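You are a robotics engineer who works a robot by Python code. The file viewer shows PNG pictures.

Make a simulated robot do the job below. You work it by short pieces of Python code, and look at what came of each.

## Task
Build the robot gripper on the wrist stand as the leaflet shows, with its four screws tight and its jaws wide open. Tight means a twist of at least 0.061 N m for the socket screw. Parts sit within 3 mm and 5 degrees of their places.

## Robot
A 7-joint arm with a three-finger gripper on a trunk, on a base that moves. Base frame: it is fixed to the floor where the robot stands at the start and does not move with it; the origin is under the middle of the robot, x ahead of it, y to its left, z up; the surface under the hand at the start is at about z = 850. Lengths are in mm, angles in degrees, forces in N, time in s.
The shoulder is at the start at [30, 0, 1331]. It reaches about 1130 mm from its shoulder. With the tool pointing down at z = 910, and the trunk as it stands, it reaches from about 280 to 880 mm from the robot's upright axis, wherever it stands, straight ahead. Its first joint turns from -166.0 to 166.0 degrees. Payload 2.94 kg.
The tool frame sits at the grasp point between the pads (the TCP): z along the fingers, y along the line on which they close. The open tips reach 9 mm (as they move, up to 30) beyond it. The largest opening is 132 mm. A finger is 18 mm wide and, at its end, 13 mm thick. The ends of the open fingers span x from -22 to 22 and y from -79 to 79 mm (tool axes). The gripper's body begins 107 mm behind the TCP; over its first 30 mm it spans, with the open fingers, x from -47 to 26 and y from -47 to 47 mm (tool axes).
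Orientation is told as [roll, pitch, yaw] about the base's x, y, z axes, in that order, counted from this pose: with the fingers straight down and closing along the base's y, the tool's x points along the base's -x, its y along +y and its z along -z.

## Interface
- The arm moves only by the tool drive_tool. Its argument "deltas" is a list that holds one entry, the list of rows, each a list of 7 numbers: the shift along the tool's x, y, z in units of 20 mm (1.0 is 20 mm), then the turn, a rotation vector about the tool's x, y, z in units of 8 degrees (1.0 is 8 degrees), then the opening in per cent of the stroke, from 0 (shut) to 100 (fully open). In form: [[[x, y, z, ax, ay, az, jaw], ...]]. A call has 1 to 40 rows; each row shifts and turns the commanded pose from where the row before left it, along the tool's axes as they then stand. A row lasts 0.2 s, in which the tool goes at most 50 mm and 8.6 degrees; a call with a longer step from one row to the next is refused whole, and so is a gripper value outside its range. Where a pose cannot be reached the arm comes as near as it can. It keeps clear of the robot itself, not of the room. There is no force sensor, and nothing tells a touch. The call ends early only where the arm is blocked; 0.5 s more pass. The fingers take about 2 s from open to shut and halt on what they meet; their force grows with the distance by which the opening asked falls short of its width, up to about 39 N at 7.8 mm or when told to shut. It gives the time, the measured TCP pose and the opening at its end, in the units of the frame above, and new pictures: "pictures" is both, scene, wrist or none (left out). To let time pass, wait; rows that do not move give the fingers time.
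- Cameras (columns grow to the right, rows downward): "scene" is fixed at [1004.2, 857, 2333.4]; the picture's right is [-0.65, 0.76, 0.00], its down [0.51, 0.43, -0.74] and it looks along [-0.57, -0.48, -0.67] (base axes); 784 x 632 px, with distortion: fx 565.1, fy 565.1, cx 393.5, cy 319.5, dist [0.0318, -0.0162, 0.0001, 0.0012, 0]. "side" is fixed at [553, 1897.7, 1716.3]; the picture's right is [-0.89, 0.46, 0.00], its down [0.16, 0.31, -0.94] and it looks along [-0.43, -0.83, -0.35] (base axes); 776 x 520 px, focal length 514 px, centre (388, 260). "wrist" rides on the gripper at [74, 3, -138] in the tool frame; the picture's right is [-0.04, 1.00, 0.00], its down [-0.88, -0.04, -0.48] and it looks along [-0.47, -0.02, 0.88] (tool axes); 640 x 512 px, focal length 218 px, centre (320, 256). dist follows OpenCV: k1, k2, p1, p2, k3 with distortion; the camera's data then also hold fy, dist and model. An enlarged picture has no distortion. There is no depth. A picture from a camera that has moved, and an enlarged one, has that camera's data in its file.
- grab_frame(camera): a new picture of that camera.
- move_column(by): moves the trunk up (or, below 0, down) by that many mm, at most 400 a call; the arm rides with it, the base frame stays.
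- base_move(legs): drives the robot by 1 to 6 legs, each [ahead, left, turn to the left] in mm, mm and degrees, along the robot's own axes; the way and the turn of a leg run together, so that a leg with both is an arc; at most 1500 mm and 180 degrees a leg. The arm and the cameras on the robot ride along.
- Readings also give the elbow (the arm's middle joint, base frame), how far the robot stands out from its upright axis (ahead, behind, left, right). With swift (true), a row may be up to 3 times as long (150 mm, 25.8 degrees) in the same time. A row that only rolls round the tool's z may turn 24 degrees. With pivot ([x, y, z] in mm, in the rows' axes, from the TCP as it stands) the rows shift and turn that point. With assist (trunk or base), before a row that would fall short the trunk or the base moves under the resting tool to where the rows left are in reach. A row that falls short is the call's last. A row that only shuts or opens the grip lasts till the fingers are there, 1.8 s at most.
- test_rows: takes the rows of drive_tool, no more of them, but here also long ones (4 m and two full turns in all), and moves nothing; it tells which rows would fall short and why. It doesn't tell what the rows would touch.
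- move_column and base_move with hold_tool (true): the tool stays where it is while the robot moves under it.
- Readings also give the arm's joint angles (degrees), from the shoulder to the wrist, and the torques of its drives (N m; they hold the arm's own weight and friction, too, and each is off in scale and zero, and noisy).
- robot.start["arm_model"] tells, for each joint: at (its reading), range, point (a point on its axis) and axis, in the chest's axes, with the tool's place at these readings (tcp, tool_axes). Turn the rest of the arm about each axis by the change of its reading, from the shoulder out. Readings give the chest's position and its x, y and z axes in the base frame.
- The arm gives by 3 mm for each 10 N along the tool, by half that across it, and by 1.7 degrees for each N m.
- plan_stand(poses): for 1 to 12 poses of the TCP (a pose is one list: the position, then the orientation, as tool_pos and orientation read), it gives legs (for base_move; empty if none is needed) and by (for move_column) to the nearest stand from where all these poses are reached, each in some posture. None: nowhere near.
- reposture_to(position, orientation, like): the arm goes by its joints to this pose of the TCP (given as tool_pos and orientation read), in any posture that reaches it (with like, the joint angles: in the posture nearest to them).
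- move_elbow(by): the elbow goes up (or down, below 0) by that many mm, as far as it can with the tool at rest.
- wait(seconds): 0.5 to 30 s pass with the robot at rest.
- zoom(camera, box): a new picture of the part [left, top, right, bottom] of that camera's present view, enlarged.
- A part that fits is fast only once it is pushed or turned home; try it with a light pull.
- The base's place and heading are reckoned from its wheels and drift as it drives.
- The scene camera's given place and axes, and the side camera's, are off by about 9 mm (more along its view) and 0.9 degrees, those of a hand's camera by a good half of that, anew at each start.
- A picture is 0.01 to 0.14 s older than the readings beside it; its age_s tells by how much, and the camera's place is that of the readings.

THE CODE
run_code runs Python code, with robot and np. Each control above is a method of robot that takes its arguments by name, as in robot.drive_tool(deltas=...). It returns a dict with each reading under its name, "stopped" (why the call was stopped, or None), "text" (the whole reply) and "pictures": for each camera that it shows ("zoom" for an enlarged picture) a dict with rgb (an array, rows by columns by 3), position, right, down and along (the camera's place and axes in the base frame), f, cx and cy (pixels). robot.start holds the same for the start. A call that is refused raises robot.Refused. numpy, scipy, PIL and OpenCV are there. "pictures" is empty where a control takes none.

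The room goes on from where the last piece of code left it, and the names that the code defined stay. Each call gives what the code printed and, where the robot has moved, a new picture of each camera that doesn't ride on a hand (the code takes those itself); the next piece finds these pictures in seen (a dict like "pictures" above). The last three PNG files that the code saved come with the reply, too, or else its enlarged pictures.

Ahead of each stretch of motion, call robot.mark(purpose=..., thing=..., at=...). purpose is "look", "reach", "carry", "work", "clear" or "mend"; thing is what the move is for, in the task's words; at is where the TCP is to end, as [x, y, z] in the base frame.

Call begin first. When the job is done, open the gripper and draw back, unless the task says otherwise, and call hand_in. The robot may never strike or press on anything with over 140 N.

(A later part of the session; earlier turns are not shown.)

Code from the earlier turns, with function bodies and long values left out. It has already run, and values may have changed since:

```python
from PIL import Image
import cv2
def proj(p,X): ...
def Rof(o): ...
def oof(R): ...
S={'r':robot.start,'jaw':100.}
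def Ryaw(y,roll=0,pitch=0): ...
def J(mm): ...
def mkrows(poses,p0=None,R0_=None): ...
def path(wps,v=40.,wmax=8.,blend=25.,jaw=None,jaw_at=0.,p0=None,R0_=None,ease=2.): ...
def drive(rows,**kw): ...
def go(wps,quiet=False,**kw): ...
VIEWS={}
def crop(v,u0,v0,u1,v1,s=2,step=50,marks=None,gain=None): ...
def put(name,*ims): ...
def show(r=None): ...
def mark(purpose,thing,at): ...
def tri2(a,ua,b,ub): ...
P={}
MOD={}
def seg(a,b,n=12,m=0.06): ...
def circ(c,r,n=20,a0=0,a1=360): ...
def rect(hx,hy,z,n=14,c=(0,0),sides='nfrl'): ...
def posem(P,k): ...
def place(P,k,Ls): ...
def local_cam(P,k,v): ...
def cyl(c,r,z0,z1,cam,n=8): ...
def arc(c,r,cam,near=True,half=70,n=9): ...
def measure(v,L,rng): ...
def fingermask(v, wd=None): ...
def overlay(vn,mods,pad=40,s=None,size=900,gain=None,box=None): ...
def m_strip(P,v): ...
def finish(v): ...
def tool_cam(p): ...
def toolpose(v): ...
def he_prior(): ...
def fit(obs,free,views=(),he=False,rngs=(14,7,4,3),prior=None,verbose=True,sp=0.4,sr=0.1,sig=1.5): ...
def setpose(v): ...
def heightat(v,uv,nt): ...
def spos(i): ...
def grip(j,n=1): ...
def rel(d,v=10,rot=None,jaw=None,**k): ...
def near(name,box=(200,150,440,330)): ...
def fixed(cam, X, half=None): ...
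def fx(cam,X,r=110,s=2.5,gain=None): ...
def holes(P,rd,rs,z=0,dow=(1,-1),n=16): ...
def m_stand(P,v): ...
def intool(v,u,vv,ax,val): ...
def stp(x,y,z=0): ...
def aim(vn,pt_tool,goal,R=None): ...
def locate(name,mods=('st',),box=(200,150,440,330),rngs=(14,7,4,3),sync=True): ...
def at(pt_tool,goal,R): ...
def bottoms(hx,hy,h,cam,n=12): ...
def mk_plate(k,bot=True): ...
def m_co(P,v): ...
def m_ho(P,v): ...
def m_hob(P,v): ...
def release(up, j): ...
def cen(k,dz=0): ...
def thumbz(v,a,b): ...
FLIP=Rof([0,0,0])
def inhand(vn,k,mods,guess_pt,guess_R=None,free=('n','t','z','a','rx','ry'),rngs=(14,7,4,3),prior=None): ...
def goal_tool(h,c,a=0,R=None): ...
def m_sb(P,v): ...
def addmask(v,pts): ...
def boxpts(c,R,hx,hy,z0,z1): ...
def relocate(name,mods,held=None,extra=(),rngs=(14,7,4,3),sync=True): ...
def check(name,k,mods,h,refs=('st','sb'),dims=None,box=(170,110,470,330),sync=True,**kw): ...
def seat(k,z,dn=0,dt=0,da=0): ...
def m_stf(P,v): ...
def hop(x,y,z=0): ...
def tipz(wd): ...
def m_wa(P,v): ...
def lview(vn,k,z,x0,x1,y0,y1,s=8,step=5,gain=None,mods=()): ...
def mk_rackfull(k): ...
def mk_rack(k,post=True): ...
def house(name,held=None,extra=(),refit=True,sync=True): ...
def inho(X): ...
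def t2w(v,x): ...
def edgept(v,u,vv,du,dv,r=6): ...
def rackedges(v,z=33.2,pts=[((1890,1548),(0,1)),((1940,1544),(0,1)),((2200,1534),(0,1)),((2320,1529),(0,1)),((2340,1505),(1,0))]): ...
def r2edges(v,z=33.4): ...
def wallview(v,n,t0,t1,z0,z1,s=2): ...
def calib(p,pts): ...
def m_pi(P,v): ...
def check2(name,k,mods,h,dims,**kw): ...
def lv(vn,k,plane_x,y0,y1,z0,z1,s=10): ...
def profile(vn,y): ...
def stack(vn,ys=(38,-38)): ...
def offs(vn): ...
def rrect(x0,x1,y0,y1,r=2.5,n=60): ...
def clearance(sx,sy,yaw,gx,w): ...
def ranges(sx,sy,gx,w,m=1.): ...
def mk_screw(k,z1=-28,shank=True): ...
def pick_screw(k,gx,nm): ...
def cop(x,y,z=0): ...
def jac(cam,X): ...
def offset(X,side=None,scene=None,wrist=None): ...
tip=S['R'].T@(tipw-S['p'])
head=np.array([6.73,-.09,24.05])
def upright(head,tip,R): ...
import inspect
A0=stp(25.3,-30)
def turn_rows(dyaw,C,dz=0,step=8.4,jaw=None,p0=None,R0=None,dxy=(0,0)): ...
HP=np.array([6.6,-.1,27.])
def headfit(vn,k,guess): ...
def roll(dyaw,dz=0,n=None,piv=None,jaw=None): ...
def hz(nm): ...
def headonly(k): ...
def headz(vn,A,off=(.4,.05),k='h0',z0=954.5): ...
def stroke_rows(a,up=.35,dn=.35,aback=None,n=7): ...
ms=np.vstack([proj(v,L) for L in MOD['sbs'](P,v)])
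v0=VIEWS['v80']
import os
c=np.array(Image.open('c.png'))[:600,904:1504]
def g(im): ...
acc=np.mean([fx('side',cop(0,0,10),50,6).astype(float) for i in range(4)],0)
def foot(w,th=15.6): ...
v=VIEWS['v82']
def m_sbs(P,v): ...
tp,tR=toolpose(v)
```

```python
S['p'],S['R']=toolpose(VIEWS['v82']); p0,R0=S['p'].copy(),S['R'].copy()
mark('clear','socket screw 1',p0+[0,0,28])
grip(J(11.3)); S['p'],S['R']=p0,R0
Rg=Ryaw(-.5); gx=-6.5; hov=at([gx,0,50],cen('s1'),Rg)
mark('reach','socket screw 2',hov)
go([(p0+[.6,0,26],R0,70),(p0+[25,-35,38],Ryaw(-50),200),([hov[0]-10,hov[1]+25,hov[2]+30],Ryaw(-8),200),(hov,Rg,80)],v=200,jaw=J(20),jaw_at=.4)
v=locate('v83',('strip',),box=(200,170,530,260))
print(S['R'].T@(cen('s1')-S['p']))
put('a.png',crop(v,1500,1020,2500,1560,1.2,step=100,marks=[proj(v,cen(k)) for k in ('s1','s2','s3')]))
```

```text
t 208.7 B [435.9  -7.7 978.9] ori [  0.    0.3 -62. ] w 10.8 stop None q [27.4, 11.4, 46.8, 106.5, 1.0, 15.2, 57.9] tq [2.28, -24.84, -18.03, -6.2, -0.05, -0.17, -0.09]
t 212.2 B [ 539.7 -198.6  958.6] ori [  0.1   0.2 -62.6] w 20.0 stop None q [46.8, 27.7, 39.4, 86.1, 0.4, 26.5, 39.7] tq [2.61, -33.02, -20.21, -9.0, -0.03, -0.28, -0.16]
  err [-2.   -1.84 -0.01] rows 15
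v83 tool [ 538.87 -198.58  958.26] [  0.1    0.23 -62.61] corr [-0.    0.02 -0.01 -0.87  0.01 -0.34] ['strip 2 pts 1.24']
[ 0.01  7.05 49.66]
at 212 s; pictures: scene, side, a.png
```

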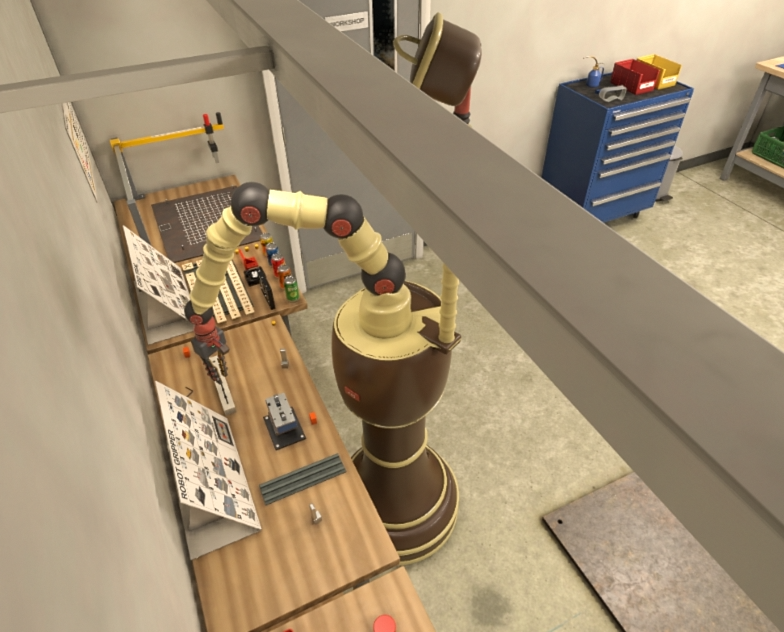

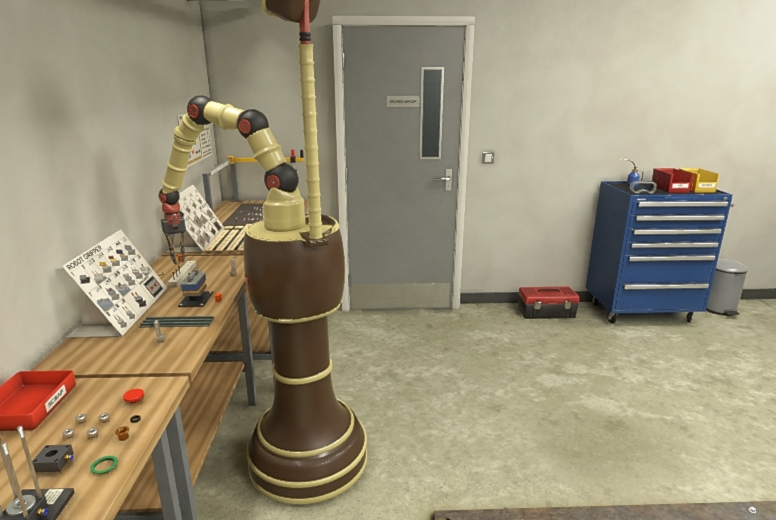

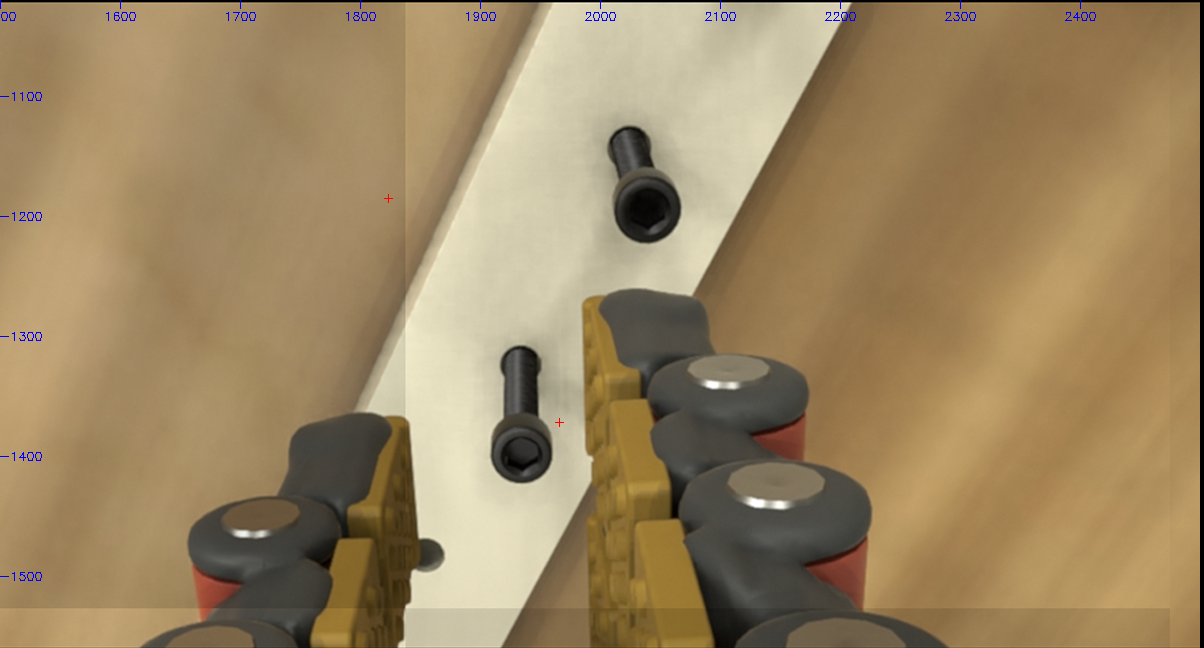

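```python
R0=np.diag([-1.,1.,-1.])
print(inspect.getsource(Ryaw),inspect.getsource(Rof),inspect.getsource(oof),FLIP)
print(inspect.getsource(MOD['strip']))
v=locate('v83',('strip',),box=(200,130,530,290))
print(S['R'].T@(cen('s1')-S['p']))
put('a.png',crop(v,1400,780,2600,1740,1,step=100,marks=np.vstack([[proj(v,cen(k)) for k in ('s1','s2','s3')]]+[proj(v,L)[::3] for L in MOD['strip'](P,v)])))
```

```text
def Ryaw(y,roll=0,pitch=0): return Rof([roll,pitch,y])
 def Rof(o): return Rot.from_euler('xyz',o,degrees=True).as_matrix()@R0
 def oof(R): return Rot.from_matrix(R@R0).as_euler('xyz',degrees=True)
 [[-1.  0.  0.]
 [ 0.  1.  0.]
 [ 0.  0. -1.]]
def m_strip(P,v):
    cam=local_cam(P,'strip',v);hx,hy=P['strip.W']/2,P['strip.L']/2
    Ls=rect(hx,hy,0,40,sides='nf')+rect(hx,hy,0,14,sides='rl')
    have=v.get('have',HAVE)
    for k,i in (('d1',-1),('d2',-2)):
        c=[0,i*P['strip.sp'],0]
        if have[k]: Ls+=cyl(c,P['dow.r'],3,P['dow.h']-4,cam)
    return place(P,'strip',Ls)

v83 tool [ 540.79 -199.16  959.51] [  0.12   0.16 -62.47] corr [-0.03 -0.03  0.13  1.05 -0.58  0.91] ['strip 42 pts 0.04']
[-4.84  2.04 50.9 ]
at 212 s; pictures: a.png
```

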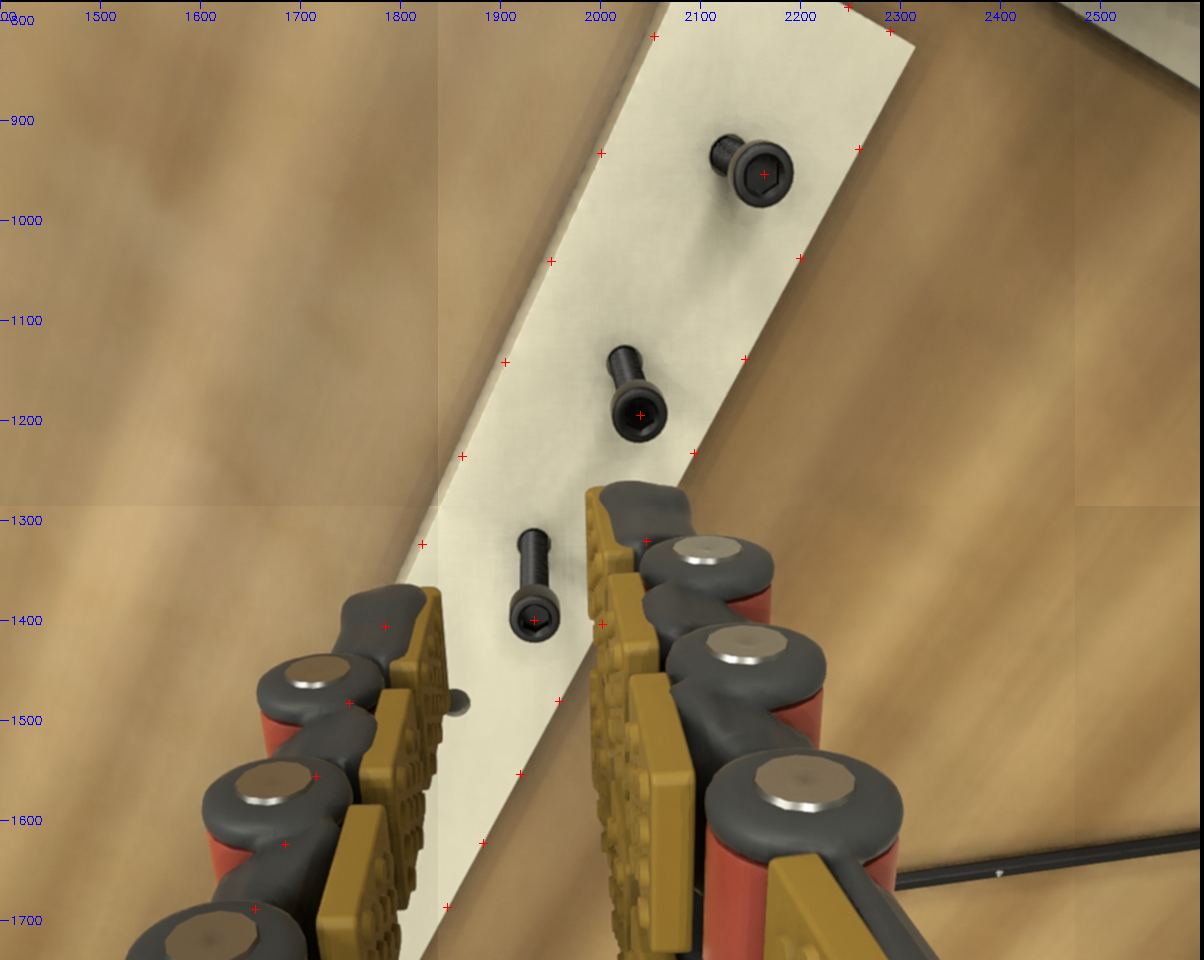

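```python
def pick_screw(k,gx,nm,yaw):
    Rg=Ryaw(yaw); tgt=at([gx,-.2,24.3],cen(k),Rg)
    go([(tgt+[0,0,9],Rg,40),(tgt,Rg,15)],v=40,jaw=J(16))
    v=locate(nm+'a',('strip',),box=(200,130,530,290)); v['mask']*=0; v['gmin']=5
    fit([(nm+'a',k)],[k+'.n',k+'.t'],sig=.7,rngs=(6,4,3),verbose=False)
    q=S['R'].T@(cen(k)-S['p']); print('head in tool',q); d=q-[gx,-.2,24.3]
    if np.abs(d).max()>.7: drive([[d[0]/20,d[1]/20,d[2]/20,0,0,0,S['jaw']],[0,0,0,0,0,0,0.]]); show()
    else: grip(0)
    v=locate(nm+'b',('strip',),box=(200,130,530,290)); q=S['R'].T@(cen(k)-S['p']); print('head in tool',q)
    return q
mark('reach','socket screw 2',at([6.5,-.2,24.3],cen('s1'),Ryaw(-60)))
q=pick_screw('s1',6.5,'v84',-60)
v=VIEWS['v84b']; put('a.png',crop(v,1750,1200,2100,1550,2,step=100,marks=[proj(v,cen('s1'))],gain=.7))
```

```text
t 213.1 B [ 547.8 -207.2  932.6] ori [ -0.1  -0.5 -60.1] w 15.9 stop None q [47.1, 31.5, 39.6, 83.2, -0.9, 25.1, 38.1] tq [2.05, -34.33, -20.45, -8.32, -0.02, -0.32, -0.08]
  err [-0.47  0.64 -0.3 ] rows 3
v84a tool [ 548.25 -207.23  932.74] [ -0.1   -0.52 -59.93] corr [-0.02 -0.01  0.17  0.44 -0.    0.14] ['strip 30 pts 0.02']
head in tool [ 6.11 -0.47 24.09]
t 214.7 B [ 547.8 -206.9  932.8] ori [ -0.1  -0.4 -60.1] w 8.0 stop None q [47.0, 31.5, 39.6, 83.3, -1.0, 25.2, 38.1] tq [2.14, -34.72, -20.26, -8.28, -0.03, -0.34, -0.09]
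v84b tool [ 548.23 -206.92  932.56] [ -0.11  -0.43 -59.96] corr [-0.03 -0.    0.14  0.45 -0.   -0.24] ['strip 28 pts 0.04']
head in tool [ 5.79 -0.6  23.92]
at 215 s; pictures: scene, side, a.png
```

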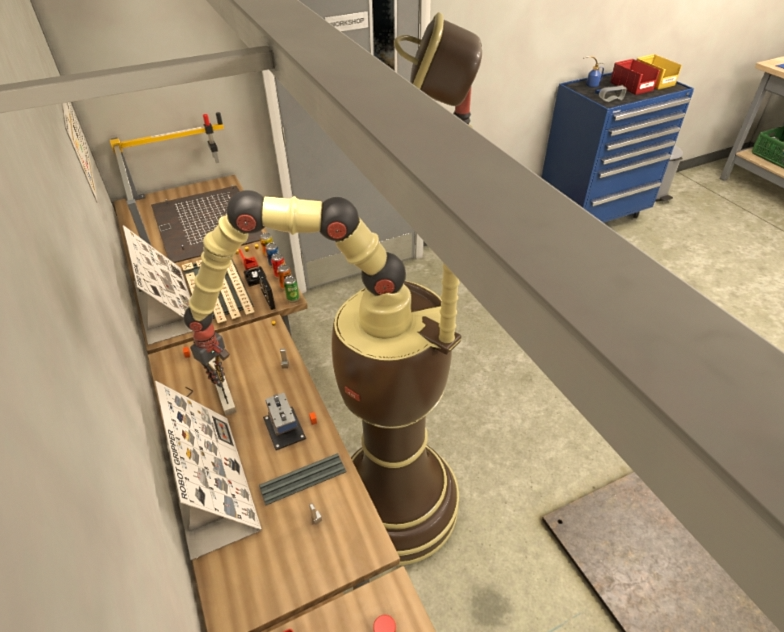

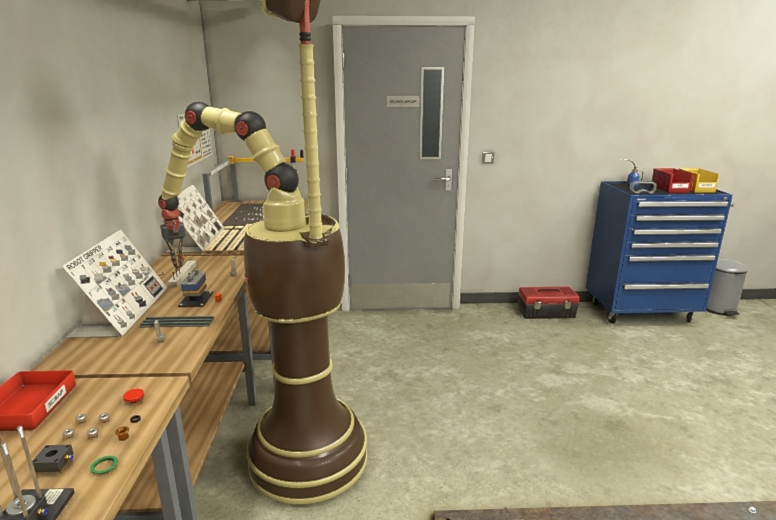

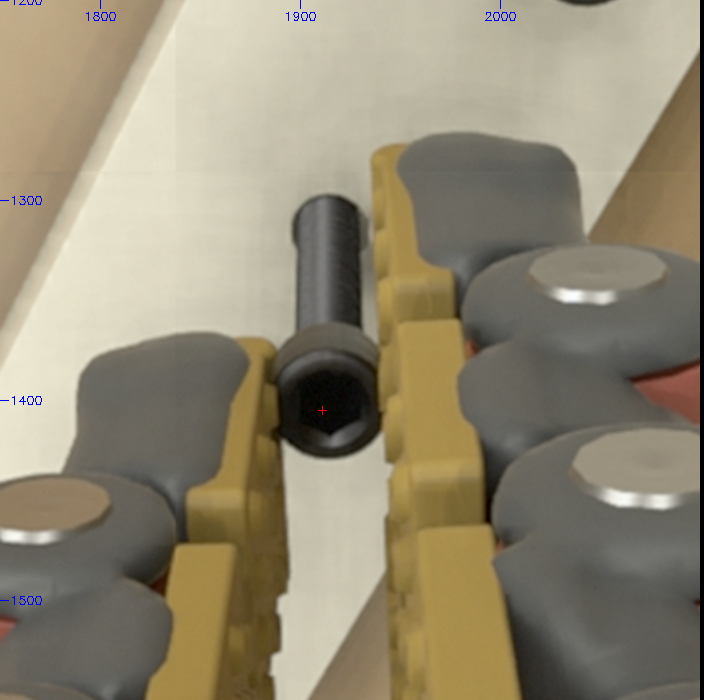

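```python
def carry_screw(q,sxy,yaw,label,nm):
    global head,tip
    head=np.array([q[0],-.1,q[2]]); tip=head+S['R'].T@np.array([0,0,-56.])
    pa,Ra=S['p'].copy(),S['R'].copy()
    Rt=upright(head,tip,Ryaw(yaw)); Hh=cop(*sxy); end=at(tip,Hh+[0,0,6],Rt)
    mark('carry',label,at(tip,Hh+[0,0,-47],Rt))
    ya=oof(Ra)[2]; Rm=Ryaw(ya+(yaw-ya)*.35)
    go([(pa+[0,0,26],Ra,45),(pa+[-15,25,100],Rm,200),(end+[0,0,26],Rt,200),(end,Rt,50)],v=200)
    v=locate(nm,('co',),box=(170,110,470,330))
    return v
v=carry_screw(q,(25.3,30),1,'socket screw 2','v85')
mk=[proj(v,S['p']+S['R']@x) for x in (head,tip)]+[proj(v,cop(25.3,30))]
put('a.png',crop(v,1300,700,2500,1900,.7,step=200),crop(v,1820,1200,2020,1500,3,step=50,marks=mk,gain=.7))
```

```text
Traceback (most recent call last):
  File "code122", line 11, in <module>
    v=carry_screw(q,(25.3,30),1,'socket screw 2','v85')
  File "code122", line 8, in carry_screw
    go([(pa+[0,0,26],Ra,45),(pa+[-15,25,100],Rm,200),(end+[0,0,26],Rt,200),(end,Rt,50)],v=200)
    ~~^^^^^^^^^^^^^^^^^^^^^^^^^^^^^^^^^^^^^^^^^^^^^^^^^^^^^^^^^^^^^^^^^^^^^^^^^^^^^^^^^^^^^^^^
  File "code8", line 54, in go
    rows=mkrows(path(wps,**kw)); r=drive(rows)
                                   ~~~~~^^^^^^
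  File "code8", line 50, in drive
    r=robot.drive_tool(deltas=[rows[i:i+40]],**kw); upd(r); S['jaw']=rows[i:i+40][-1][6]; LOG.append({k:v for k,v in r.items() if k not in('pictures','text')})
Refused: row 6 steps farther than a row can; nothing moved
at 215 s; pictures: scene, side
```

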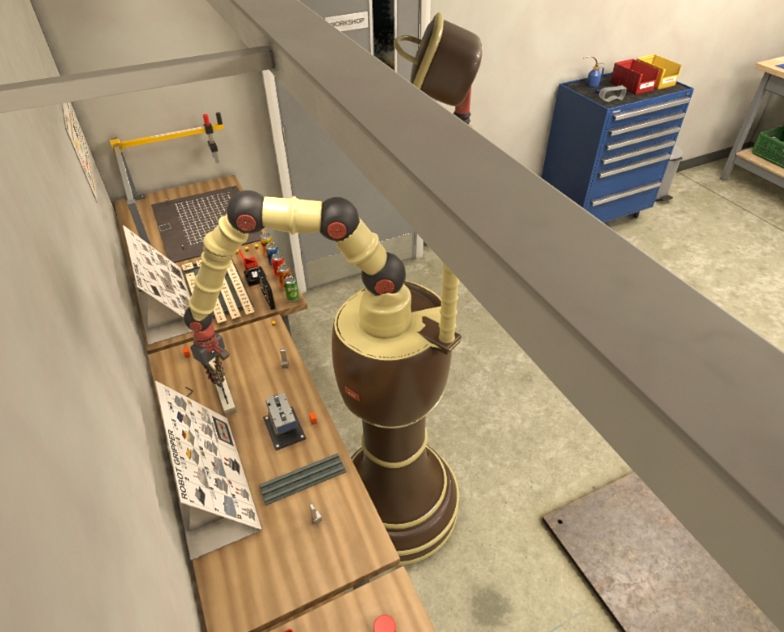

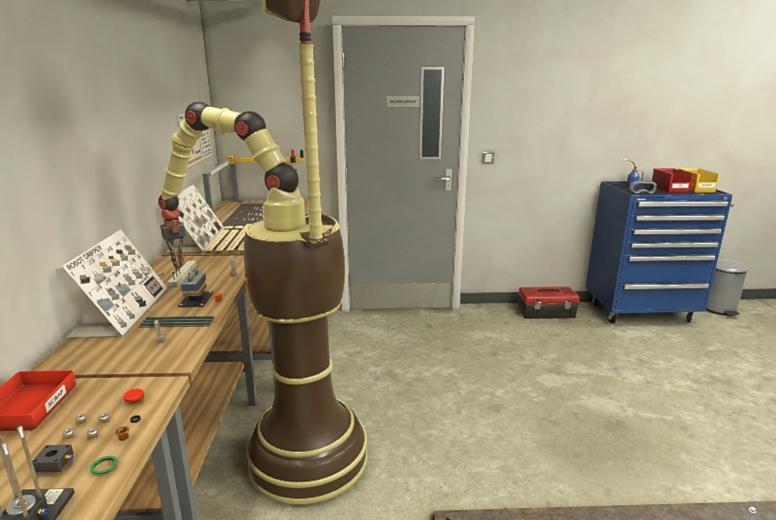

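```python
pa,Ra=S['p'].copy(),S['R'].copy(); Rt=upright(head,tip,Ryaw(1)); end=at(tip,cop(25.3,30)+[0,0,6],Rt)
rows=np.array(mkrows(path([(pa+[0,0,26],Ra,45),(pa+[-15,25,100],Ryaw(-39),200),(end+[0,0,26],Rt,200),(end,Rt,50)],v=200)))
print(np.c_[np.linalg.norm(rows[:,:3],axis=1)*20,np.linalg.norm(rows[:,3:6],axis=1)*8])
```

```text
[[10.9   0.  ]
 [27.31  3.13]
 [28.52  7.75]
 [28.08  7.75]
 [39.05  7.75]
 [50.25  7.75]
 [50.25  7.75]
 [50.25  7.75]
 [50.21  7.75]
 [25.9   3.59]
 [12.11  0.  ]]
at 215 s; pictures: none, as the robot has not moved
```

```python
def carry_screw(q,sxy,yaw,label,nm):
    global head,tip
    head=np.array([q[0],-.1,q[2]]); tip=head+S['R'].T@np.array([0,0,-56.])
    pa,Ra=S['p'].copy(),S['R'].copy()
    Rt=upright(head,tip,Ryaw(yaw)); Hh=cop(*sxy); end=at(tip,Hh+[0,0,6],Rt)
    mark('carry',label,at(tip,Hh+[0,0,-47],Rt))
    ya=oof(Ra)[2]; Rm=Ryaw(ya+(yaw-ya)*.3)
    go([(pa+[0,0,24],Ra,11),(pa+[0,0,52],Ra,28),(pa+[-20,35,122],Rm,42),(end+[0,0,30],Rt,45),(end,Rt,14)],v=45,blend=20)
    v=locate(nm,('co',),box=(170,110,470,330))
    return v
v=carry_screw(q,(25.3,30),1,'socket screw 2','v85')
mk=[proj(v,S['p']+S['R']@x) for x in (head,tip)]+[proj(v,cop(25.3,30))]
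put('a.png',crop(v,1300,700,2500,1900,.7,step=200),crop(v,1820,1200,2020,1500,3,step=50,marks=mk,gain=.7))
```

```text
t 219.0 B [ 438.    57.9 1033.9] ori [-0.1 -0.2  0.8] w 8.0 stop None q [18.1, 5.3, 43.9, 109.1, 0.2, 21.4, 5.2] tq [2.73, -23.62, -18.02, -7.74, 0.1, -0.18, -0.12]
  err [-0.76 -0.35  1.29] rows 16
v85 tool [ 438.9    58.46 1034.21] [ 0.03 -0.23  0.77] corr [ 0.13 -0.03 -0.03  0.91  0.6   0.31] ['co 179 pts 0.24']
at 219 s; pictures: scene, side, a.png
```

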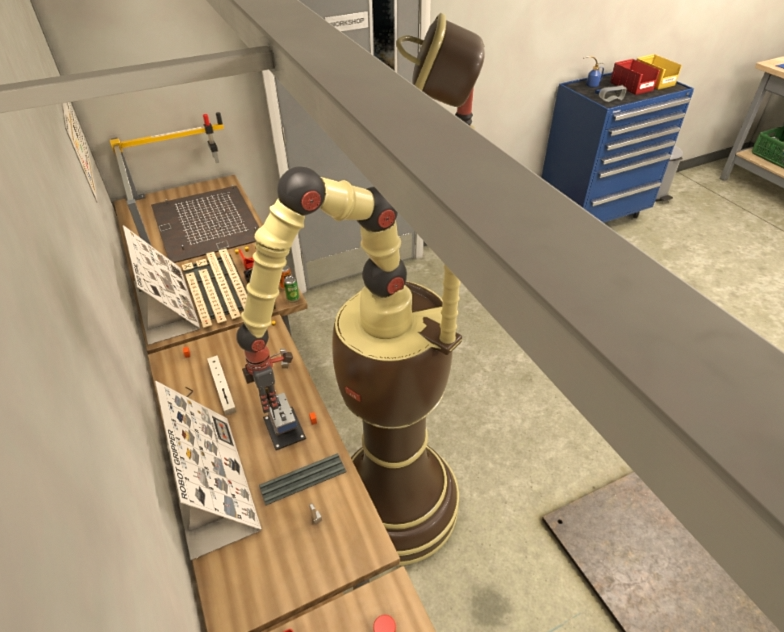

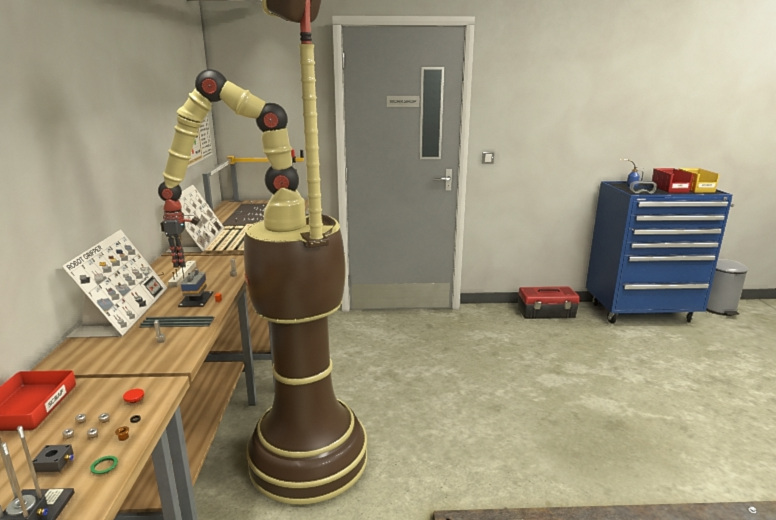

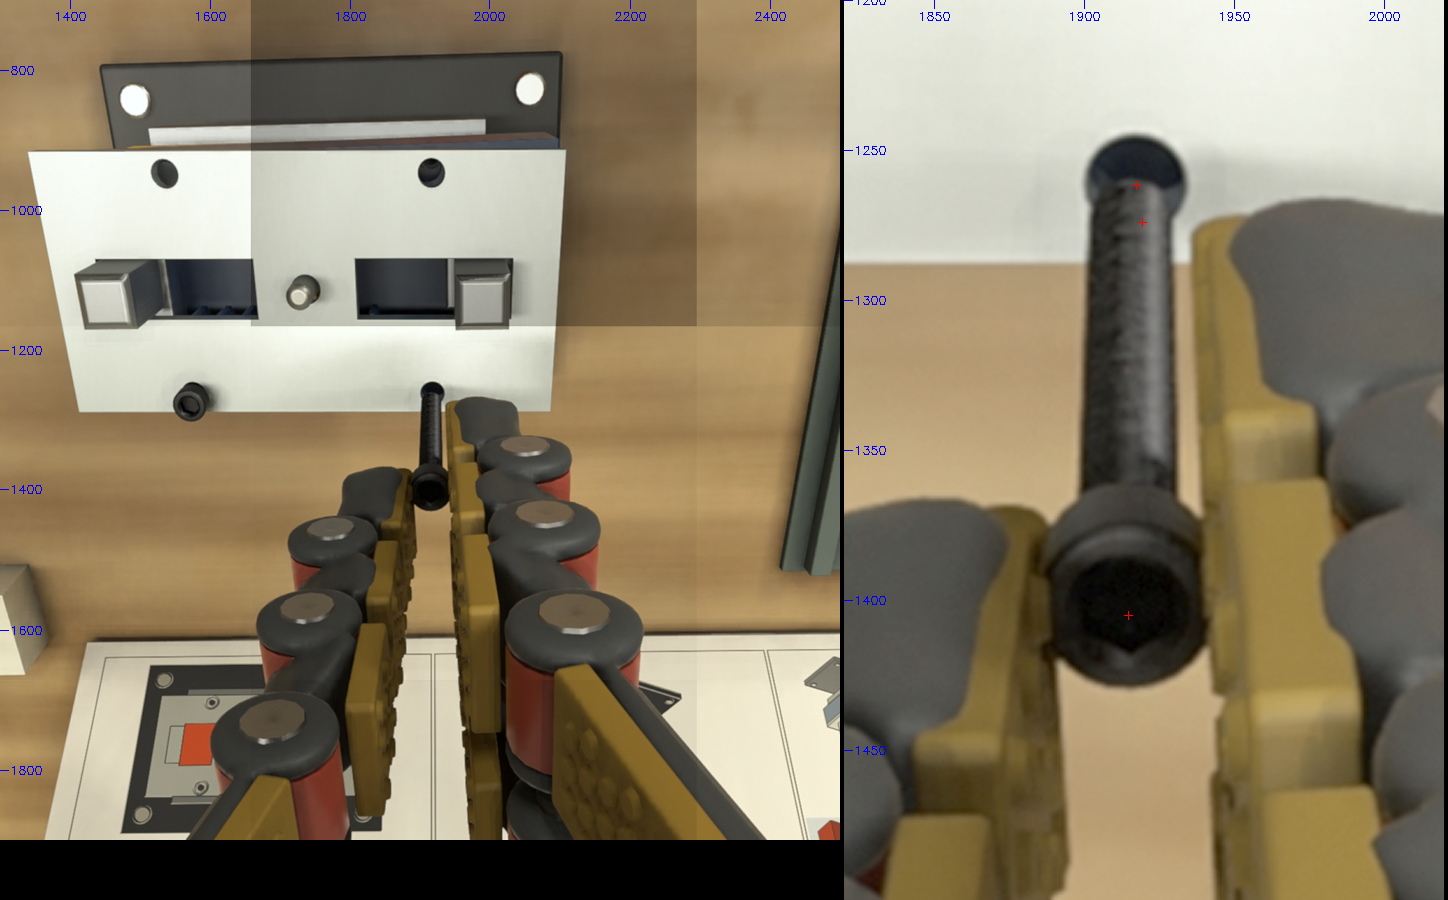

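```python
def m_held(P,v):
    k='hs'; cam=local_cam(P,k,v); R=P['sc.R']
    Ls=[arc([0,0,-.3],R-.1,cam,False,55,16),arc([0,0,-P['sc.hh']],R,cam,True,40,8)]+cyl([0,0],P['sc.r'],-20,-53,cam,14)
    return place(P,k,Ls)
MOD['hs']=m_held
def held_screw(vn,tip_v=None):
    global head,tip
    v=VIEWS[vn]; v['mask']*=0; v['gmin']=4; tp,tR=toolpose(v); c=tp+tR@head; d=tR@(head-tip)/56
    P.update({'hs.n':c[0],'hs.t':c[1],'hs.z':c[2],'hs.a':0,'hs.rx':-np.degrees(d[1]),'hs.ry':np.degrees(d[0])})
    pr={a:(P[a],s) for a,s in (('hs.rx',1.5),('hs.ry',1.5))}
    fit([(vn,'hs')],['hs.n','hs.t','hs.rx','hs.ry'],sig=.7,rngs=(8,4,3),prior=pr,verbose=False)
    R,c=posem(P,'hs'); head=tR.T@(c-tp); t0=tR.T@(c+R@[0,0,-56]-tp)
    tip=np.array([tip[0],t0[1],head[2]+56]); 
    if tip_v is not None:
        e=intool(v,proj(v,tp+tR@tip)[0],tip_v,2,tip[2]-.4); tip[0]=e[0]-2.3
    print('head',head,'tip',tip)
v=VIEWS['v85']; fingermask(v)
fit([('v85','co'),('v85','sb')],['co.n','co.t','co.a'],views=['v85'],rngs=(10,4,3),sp=3,sr=.3,sig=.7)
S['p'],S['R']=toolpose(v); print(S['p'],oof(S['R']))
for s in ((25.3,-30),(25.3,30),(-25.3,-30),(-25.3,30)): print(s,cop(*s)-stp(*s))
held_screw('v85',1260.3)
print('tip vs cover hole',S['p']+S['R']@tip-cop(25.3,30))
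ims=[crop(v,u-60,830,u+60,990,4,step=50,gain=.7,marks=[proj(v,stp(-P['st.W']/2,y)) for y in (-35,35)]+[proj(v,stp(-30,y,42.2)) for y in (-45,-30,30,45)]+[proj(v,stp(-30,y,12)) for y in (-35,35)]) for u in (1560,1950,2060)]
put('a.png',*ims)
```

```text
co.n=406.82(0.17) co.t=29.09(0.16) co.a=-1.75(0.04)
  v85 [ 0.17 -0.01 -0.02  0.8   0.87  0.35]
   v85/co:180/224,0.23 v85/sb:57/80,0.12
[ 438.79   58.73 1034.25] [ 0.07 -0.21  0.78]
(25.3, -30) [-0.91 -0.26 47.15]
(25.3, 30) [ 0.36 -0.28 47.15]
(-25.3, -30) [-0.89  0.81 47.15]
(-25.3, 30) [ 0.38  0.79 47.15]
head [ 5.99 -0.13 23.92] tip [ 6.45 -0.63 79.92]
tip vs cover hole [-0.37 -0.19  7.66]
at 219 s; pictures: a.png
```

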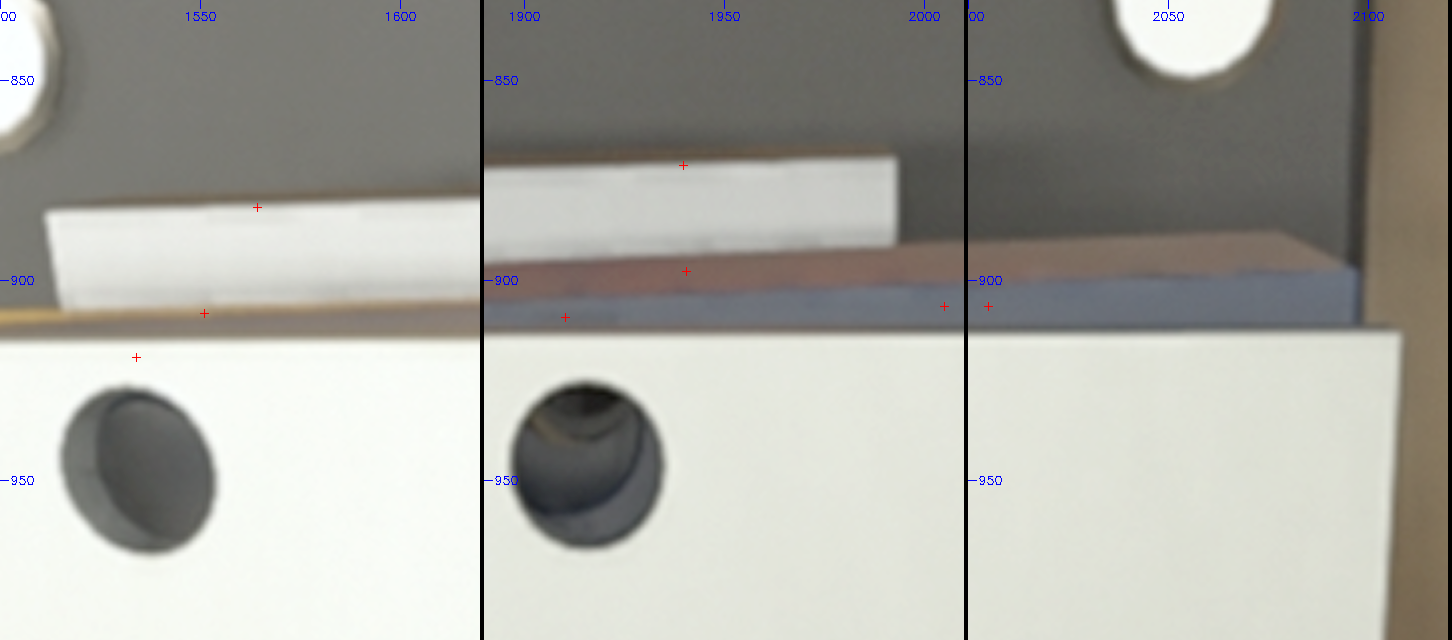

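```python
def report(nm,A):
    v=locate(nm,('co',),box=(170,110,470,330))
    print('tip',S['p']+S['R']@tip-A,'head',S['p']+S['R']@head-A)
    mk=[proj(v,S['p']+S['R']@x) for x in (head,)]
    u,w=mk[0]
    put(nm[-1]+'r.png',crop(v,u-130,w-190,u+130,w+70,2.5,step=50,marks=mk,gain=.7),fx('side',A+[0,0,62],45,7))
    return v
A1=stp(25.3,30); R=upright(head,tip,S['R'])
go([(at(tip,A1+[-.15,-.15,49.5],R),R,5),(at(tip,A1+[-.3,-.1,39.5],R),R,5)],v=5)
v=report('v86',A1)
```

```text
t 220.4 B [ 436.3   57.1 1018.4] ori [ 0.4 -0.5  0.9] w 8.0 stop None q [18.5, 6.6, 45.0, 108.5, 1.5, 19.3, 3.6] tq [2.45, -23.81, -17.95, -7.32, -0.07, -0.29, -0.06]
  err [-1.9  -1.4  -0.57] rows 6
v86 tool [ 437.85   57.83 1019.27] [ 0.55 -0.45  0.78] corr [ 0.14  0.05 -0.12  1.59  0.75  0.87] ['co 170 pts 0.29']
tip [-0.65 -0.7  39.8 ] head [-0.63 -0.74 95.81]
at 220 s; pictures: scene, side, 6r.png
```

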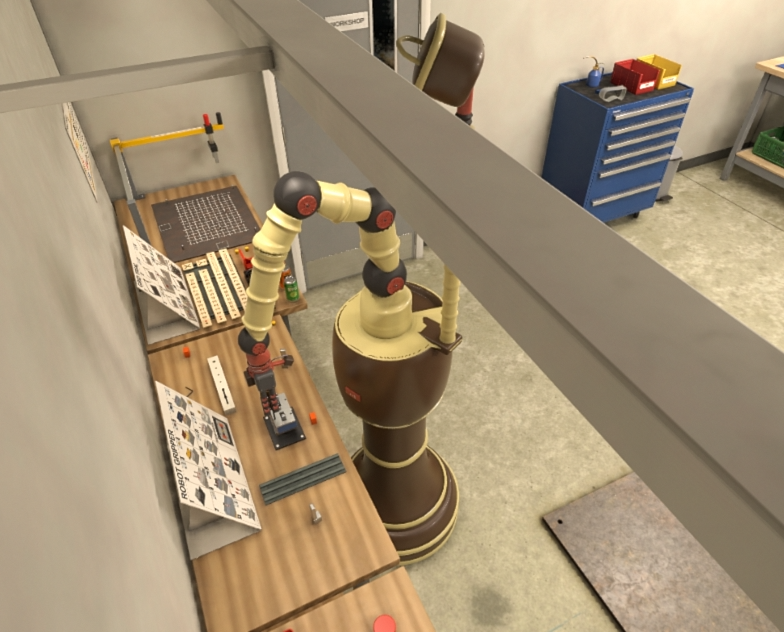

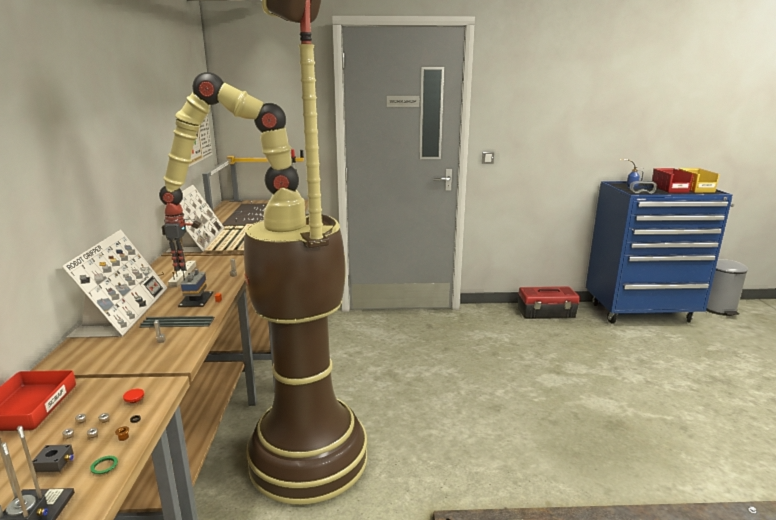

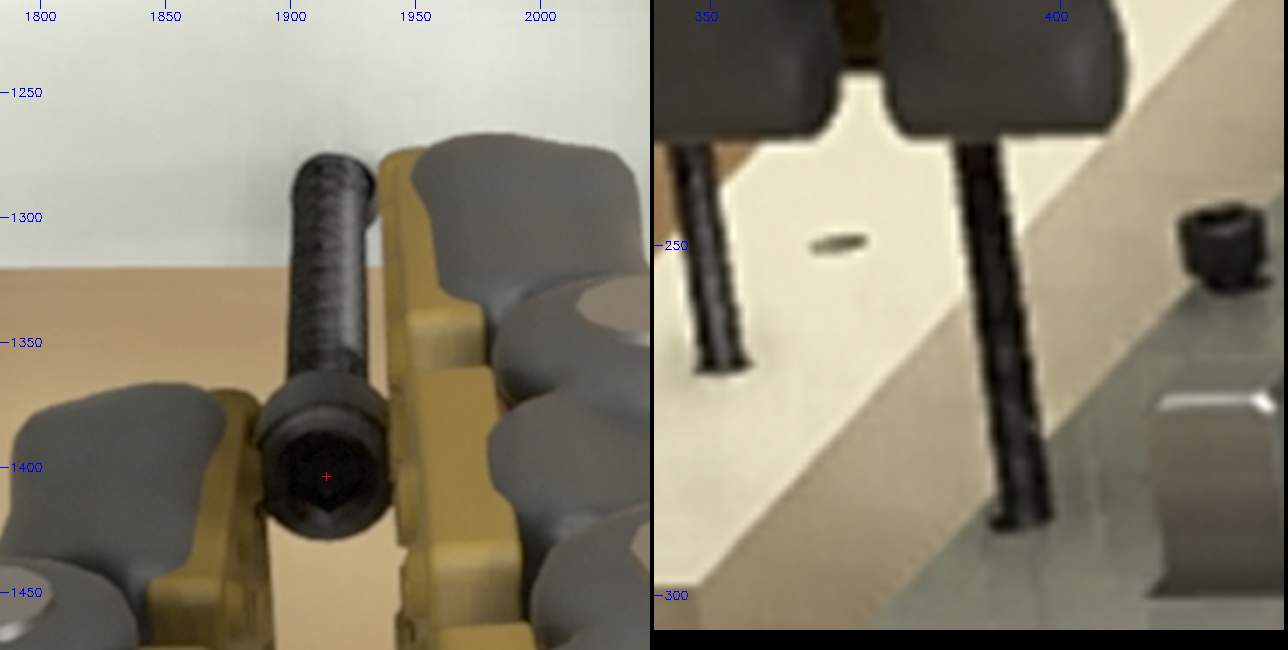

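```python
R=S['R']
go([(at(tip,A1+[.55,0,27],R),R,12),(at(tip,A1+[.55,0,15],R),R,12),(at(tip,A1+[.55,0,9.3],R),R,5)],v=12)
v=report('v87',A1)
```

```text
t 221.8 B [439.4  58.2 987.8] ori [ 0.5 -0.3  0.7] w 8.0 stop None q [18.4, 10.2, 46.8, 106.3, 1.8, 16.3, 3.4] tq [2.81, -25.18, -18.58, -7.46, 0.07, -0.49, -0.19]
  err [ 0.35 -0.37 -0.97] rows 6
v87 tool [439.43  58.47 988.72] [ 0.58 -0.38  0.81] corr [ 0.08 -0.08  0.11  0.03  0.3   0.92] ['co 153 pts 0.37']
tip [ 0.83 -0.02  9.26] head [ 0.92 -0.09 65.26]
at 222 s; pictures: scene, side, 7r.png
```

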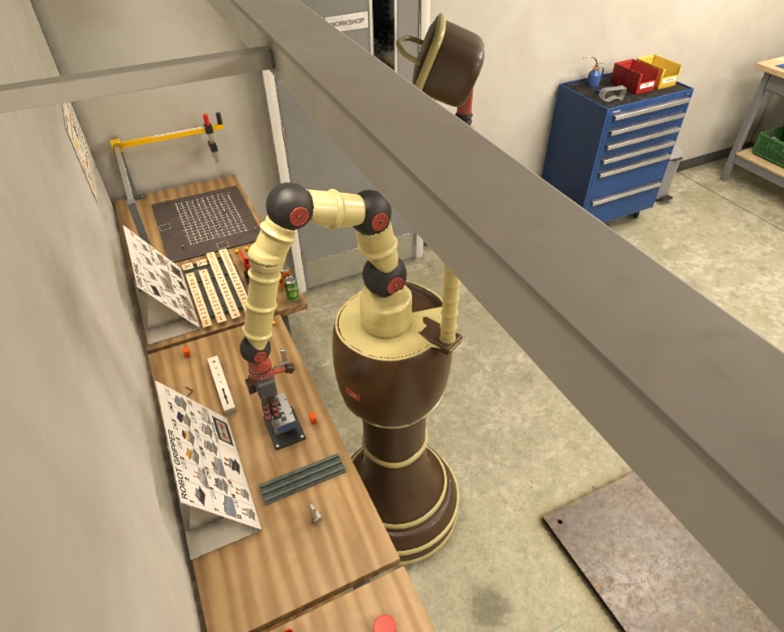

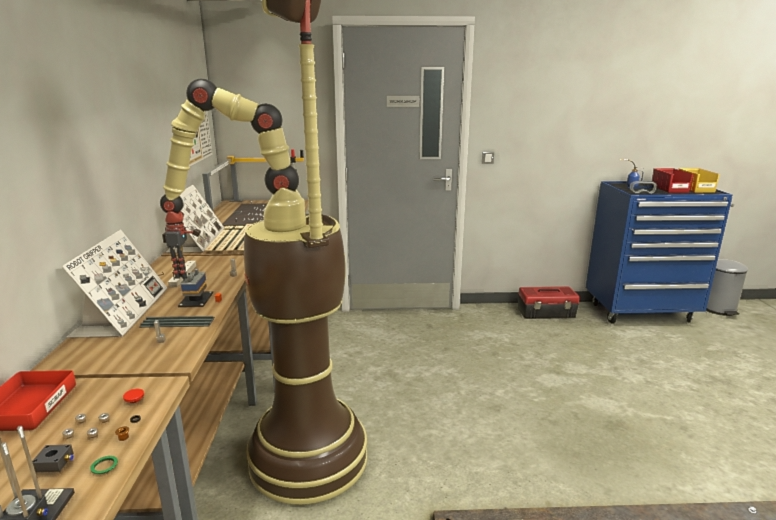

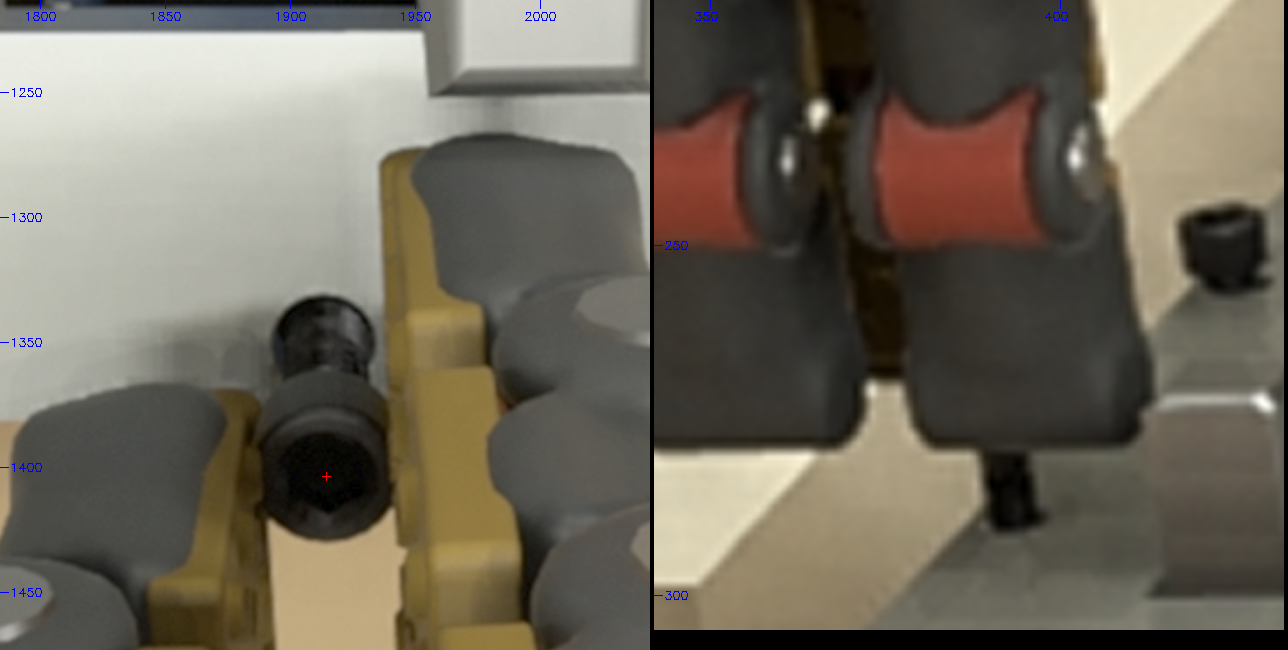

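```python
def both(vn,sync=True):
    v=VIEWS[vn]; fingermask(v)
    fit([(vn,'co'),(vn,'sb')],['co.n','co.t','co.a'],views=[vn],rngs=(6,4,3),sp=3,sr=.3,sig=.7)
    if sync: S['p'],S['R']=toolpose(v)
    print([ (cop(*s)-stp(*s))[:2].round(2) for s in ((25.3,-30),(25.3,30),(-25.3,-30),(-25.3,30))])
both('v87'); print(S['p']+S['R']@tip-A1)
R=S['R']; go([(at(tip,A1+[.3,0,-1.3],R),R)],v=6)
v=report('v88',A1)
```

```text
co.n=406.81(0.13) co.t=28.94(0.12) co.a=-1.77(0.03)
  v87 [ 0.1  -0.09  0.1   0.02  0.12  0.96]
   v87/co:154/224,0.35 v87/sb:59/80,0.13
[array([-0.93, -0.42]), array([ 0.36, -0.45]), array([-0.91,  0.67]), array([0.38, 0.64])]
[ 0.84 -0.17  9.29]
t 222.7 B [437.3  58.5 979.4] ori [ 0.5 -0.4  0.8] w 8.0 stop None q [18.4, 11.1, 47.4, 105.8, 1.8, 15.1, 3.4] tq [2.24, -23.99, -17.57, -6.99, -0.1, -0.51, -0.09]
  err [-1.62  0.06  1.24] rows 4
v88 tool [438.91  58.45 979.99] [ 0.59 -0.43  0.79] corr [ 0.09 -0.03 -0.01  1.65 -0.07  0.59] ['co 141 pts 0.38']
tip [ 0.39 -0.03  0.53] head [ 0.43 -0.11 56.53]
at 223 s; pictures: scene, side, 8r.png
```

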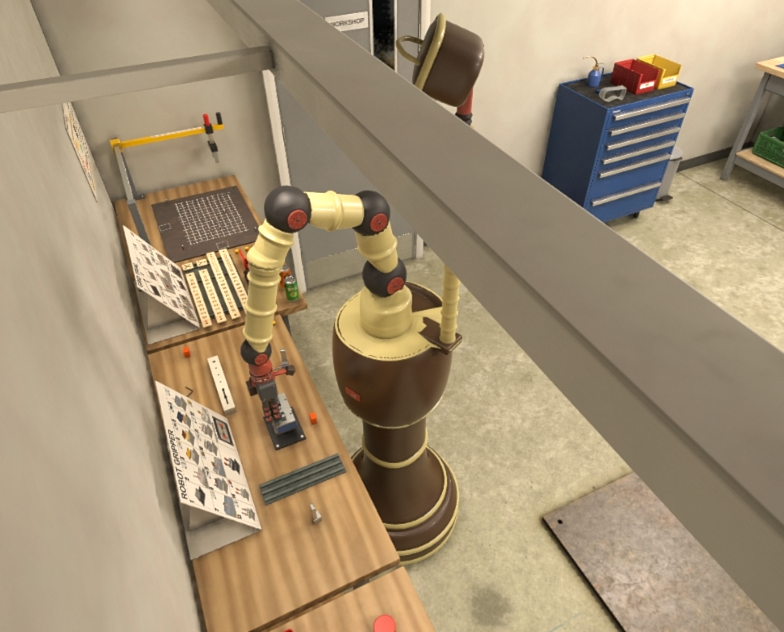

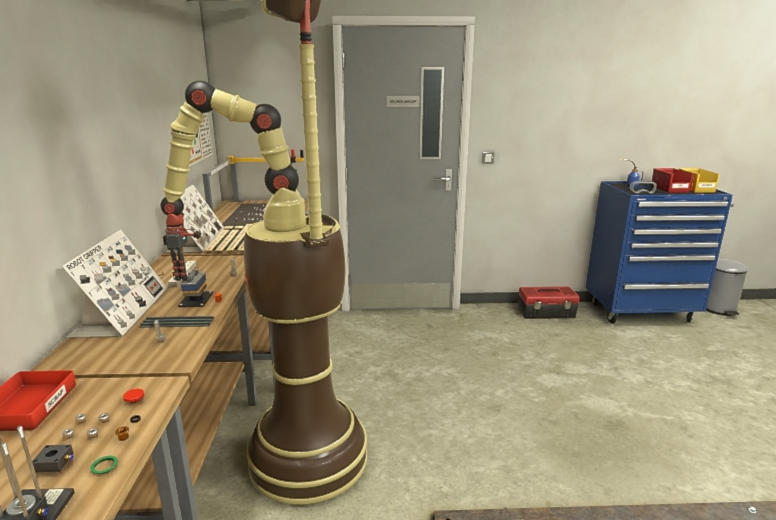

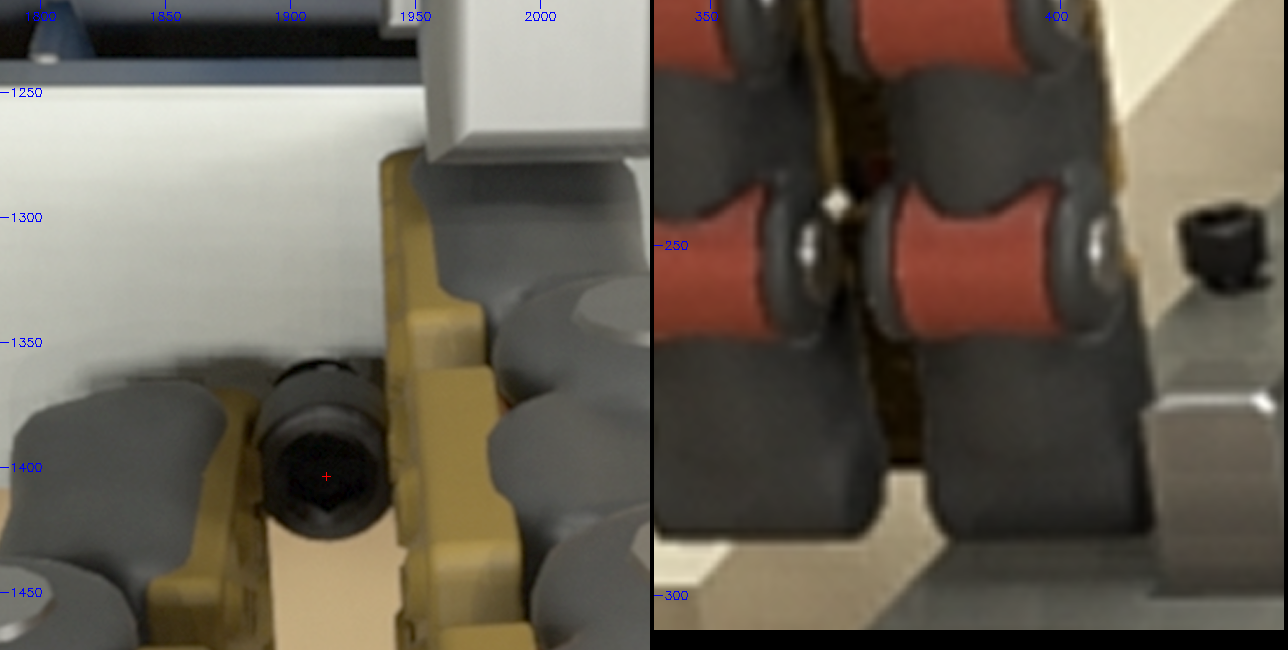

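```python
def start_turn(a,label):
    C=S['p']+S['R']@head; ps=turn_rows(-a,C,dz=0,step=14)
    mark('work',label,ps[-1][0]); drive(mkrows(ps),swift=True); show()
start_turn(82,'socket screw 2')
v=report('v89',A1)
```

```text
t 224.4 B [432.7  53.4 978.5] ori [  0.6  -0.8 -80.9] w 8.0 stop None q [18.3, 10.5, 47.9, 106.4, -2.9, 14.4, 89.7] tq [2.61, -24.01, -16.91, -6.56, 0.13, -0.88, -0.12]
v89 tool [433.57  52.67 978.96] [  0.55  -0.8  -80.72] corr [-0.01  0.05  0.18  0.9  -0.71  0.46] ['co 74 pts 0.30']
tip [ 0.17 -0.63 -0.54] head [ 0.08 -0.32 55.46]
at 224 s; pictures: scene, side, 9r.png
```

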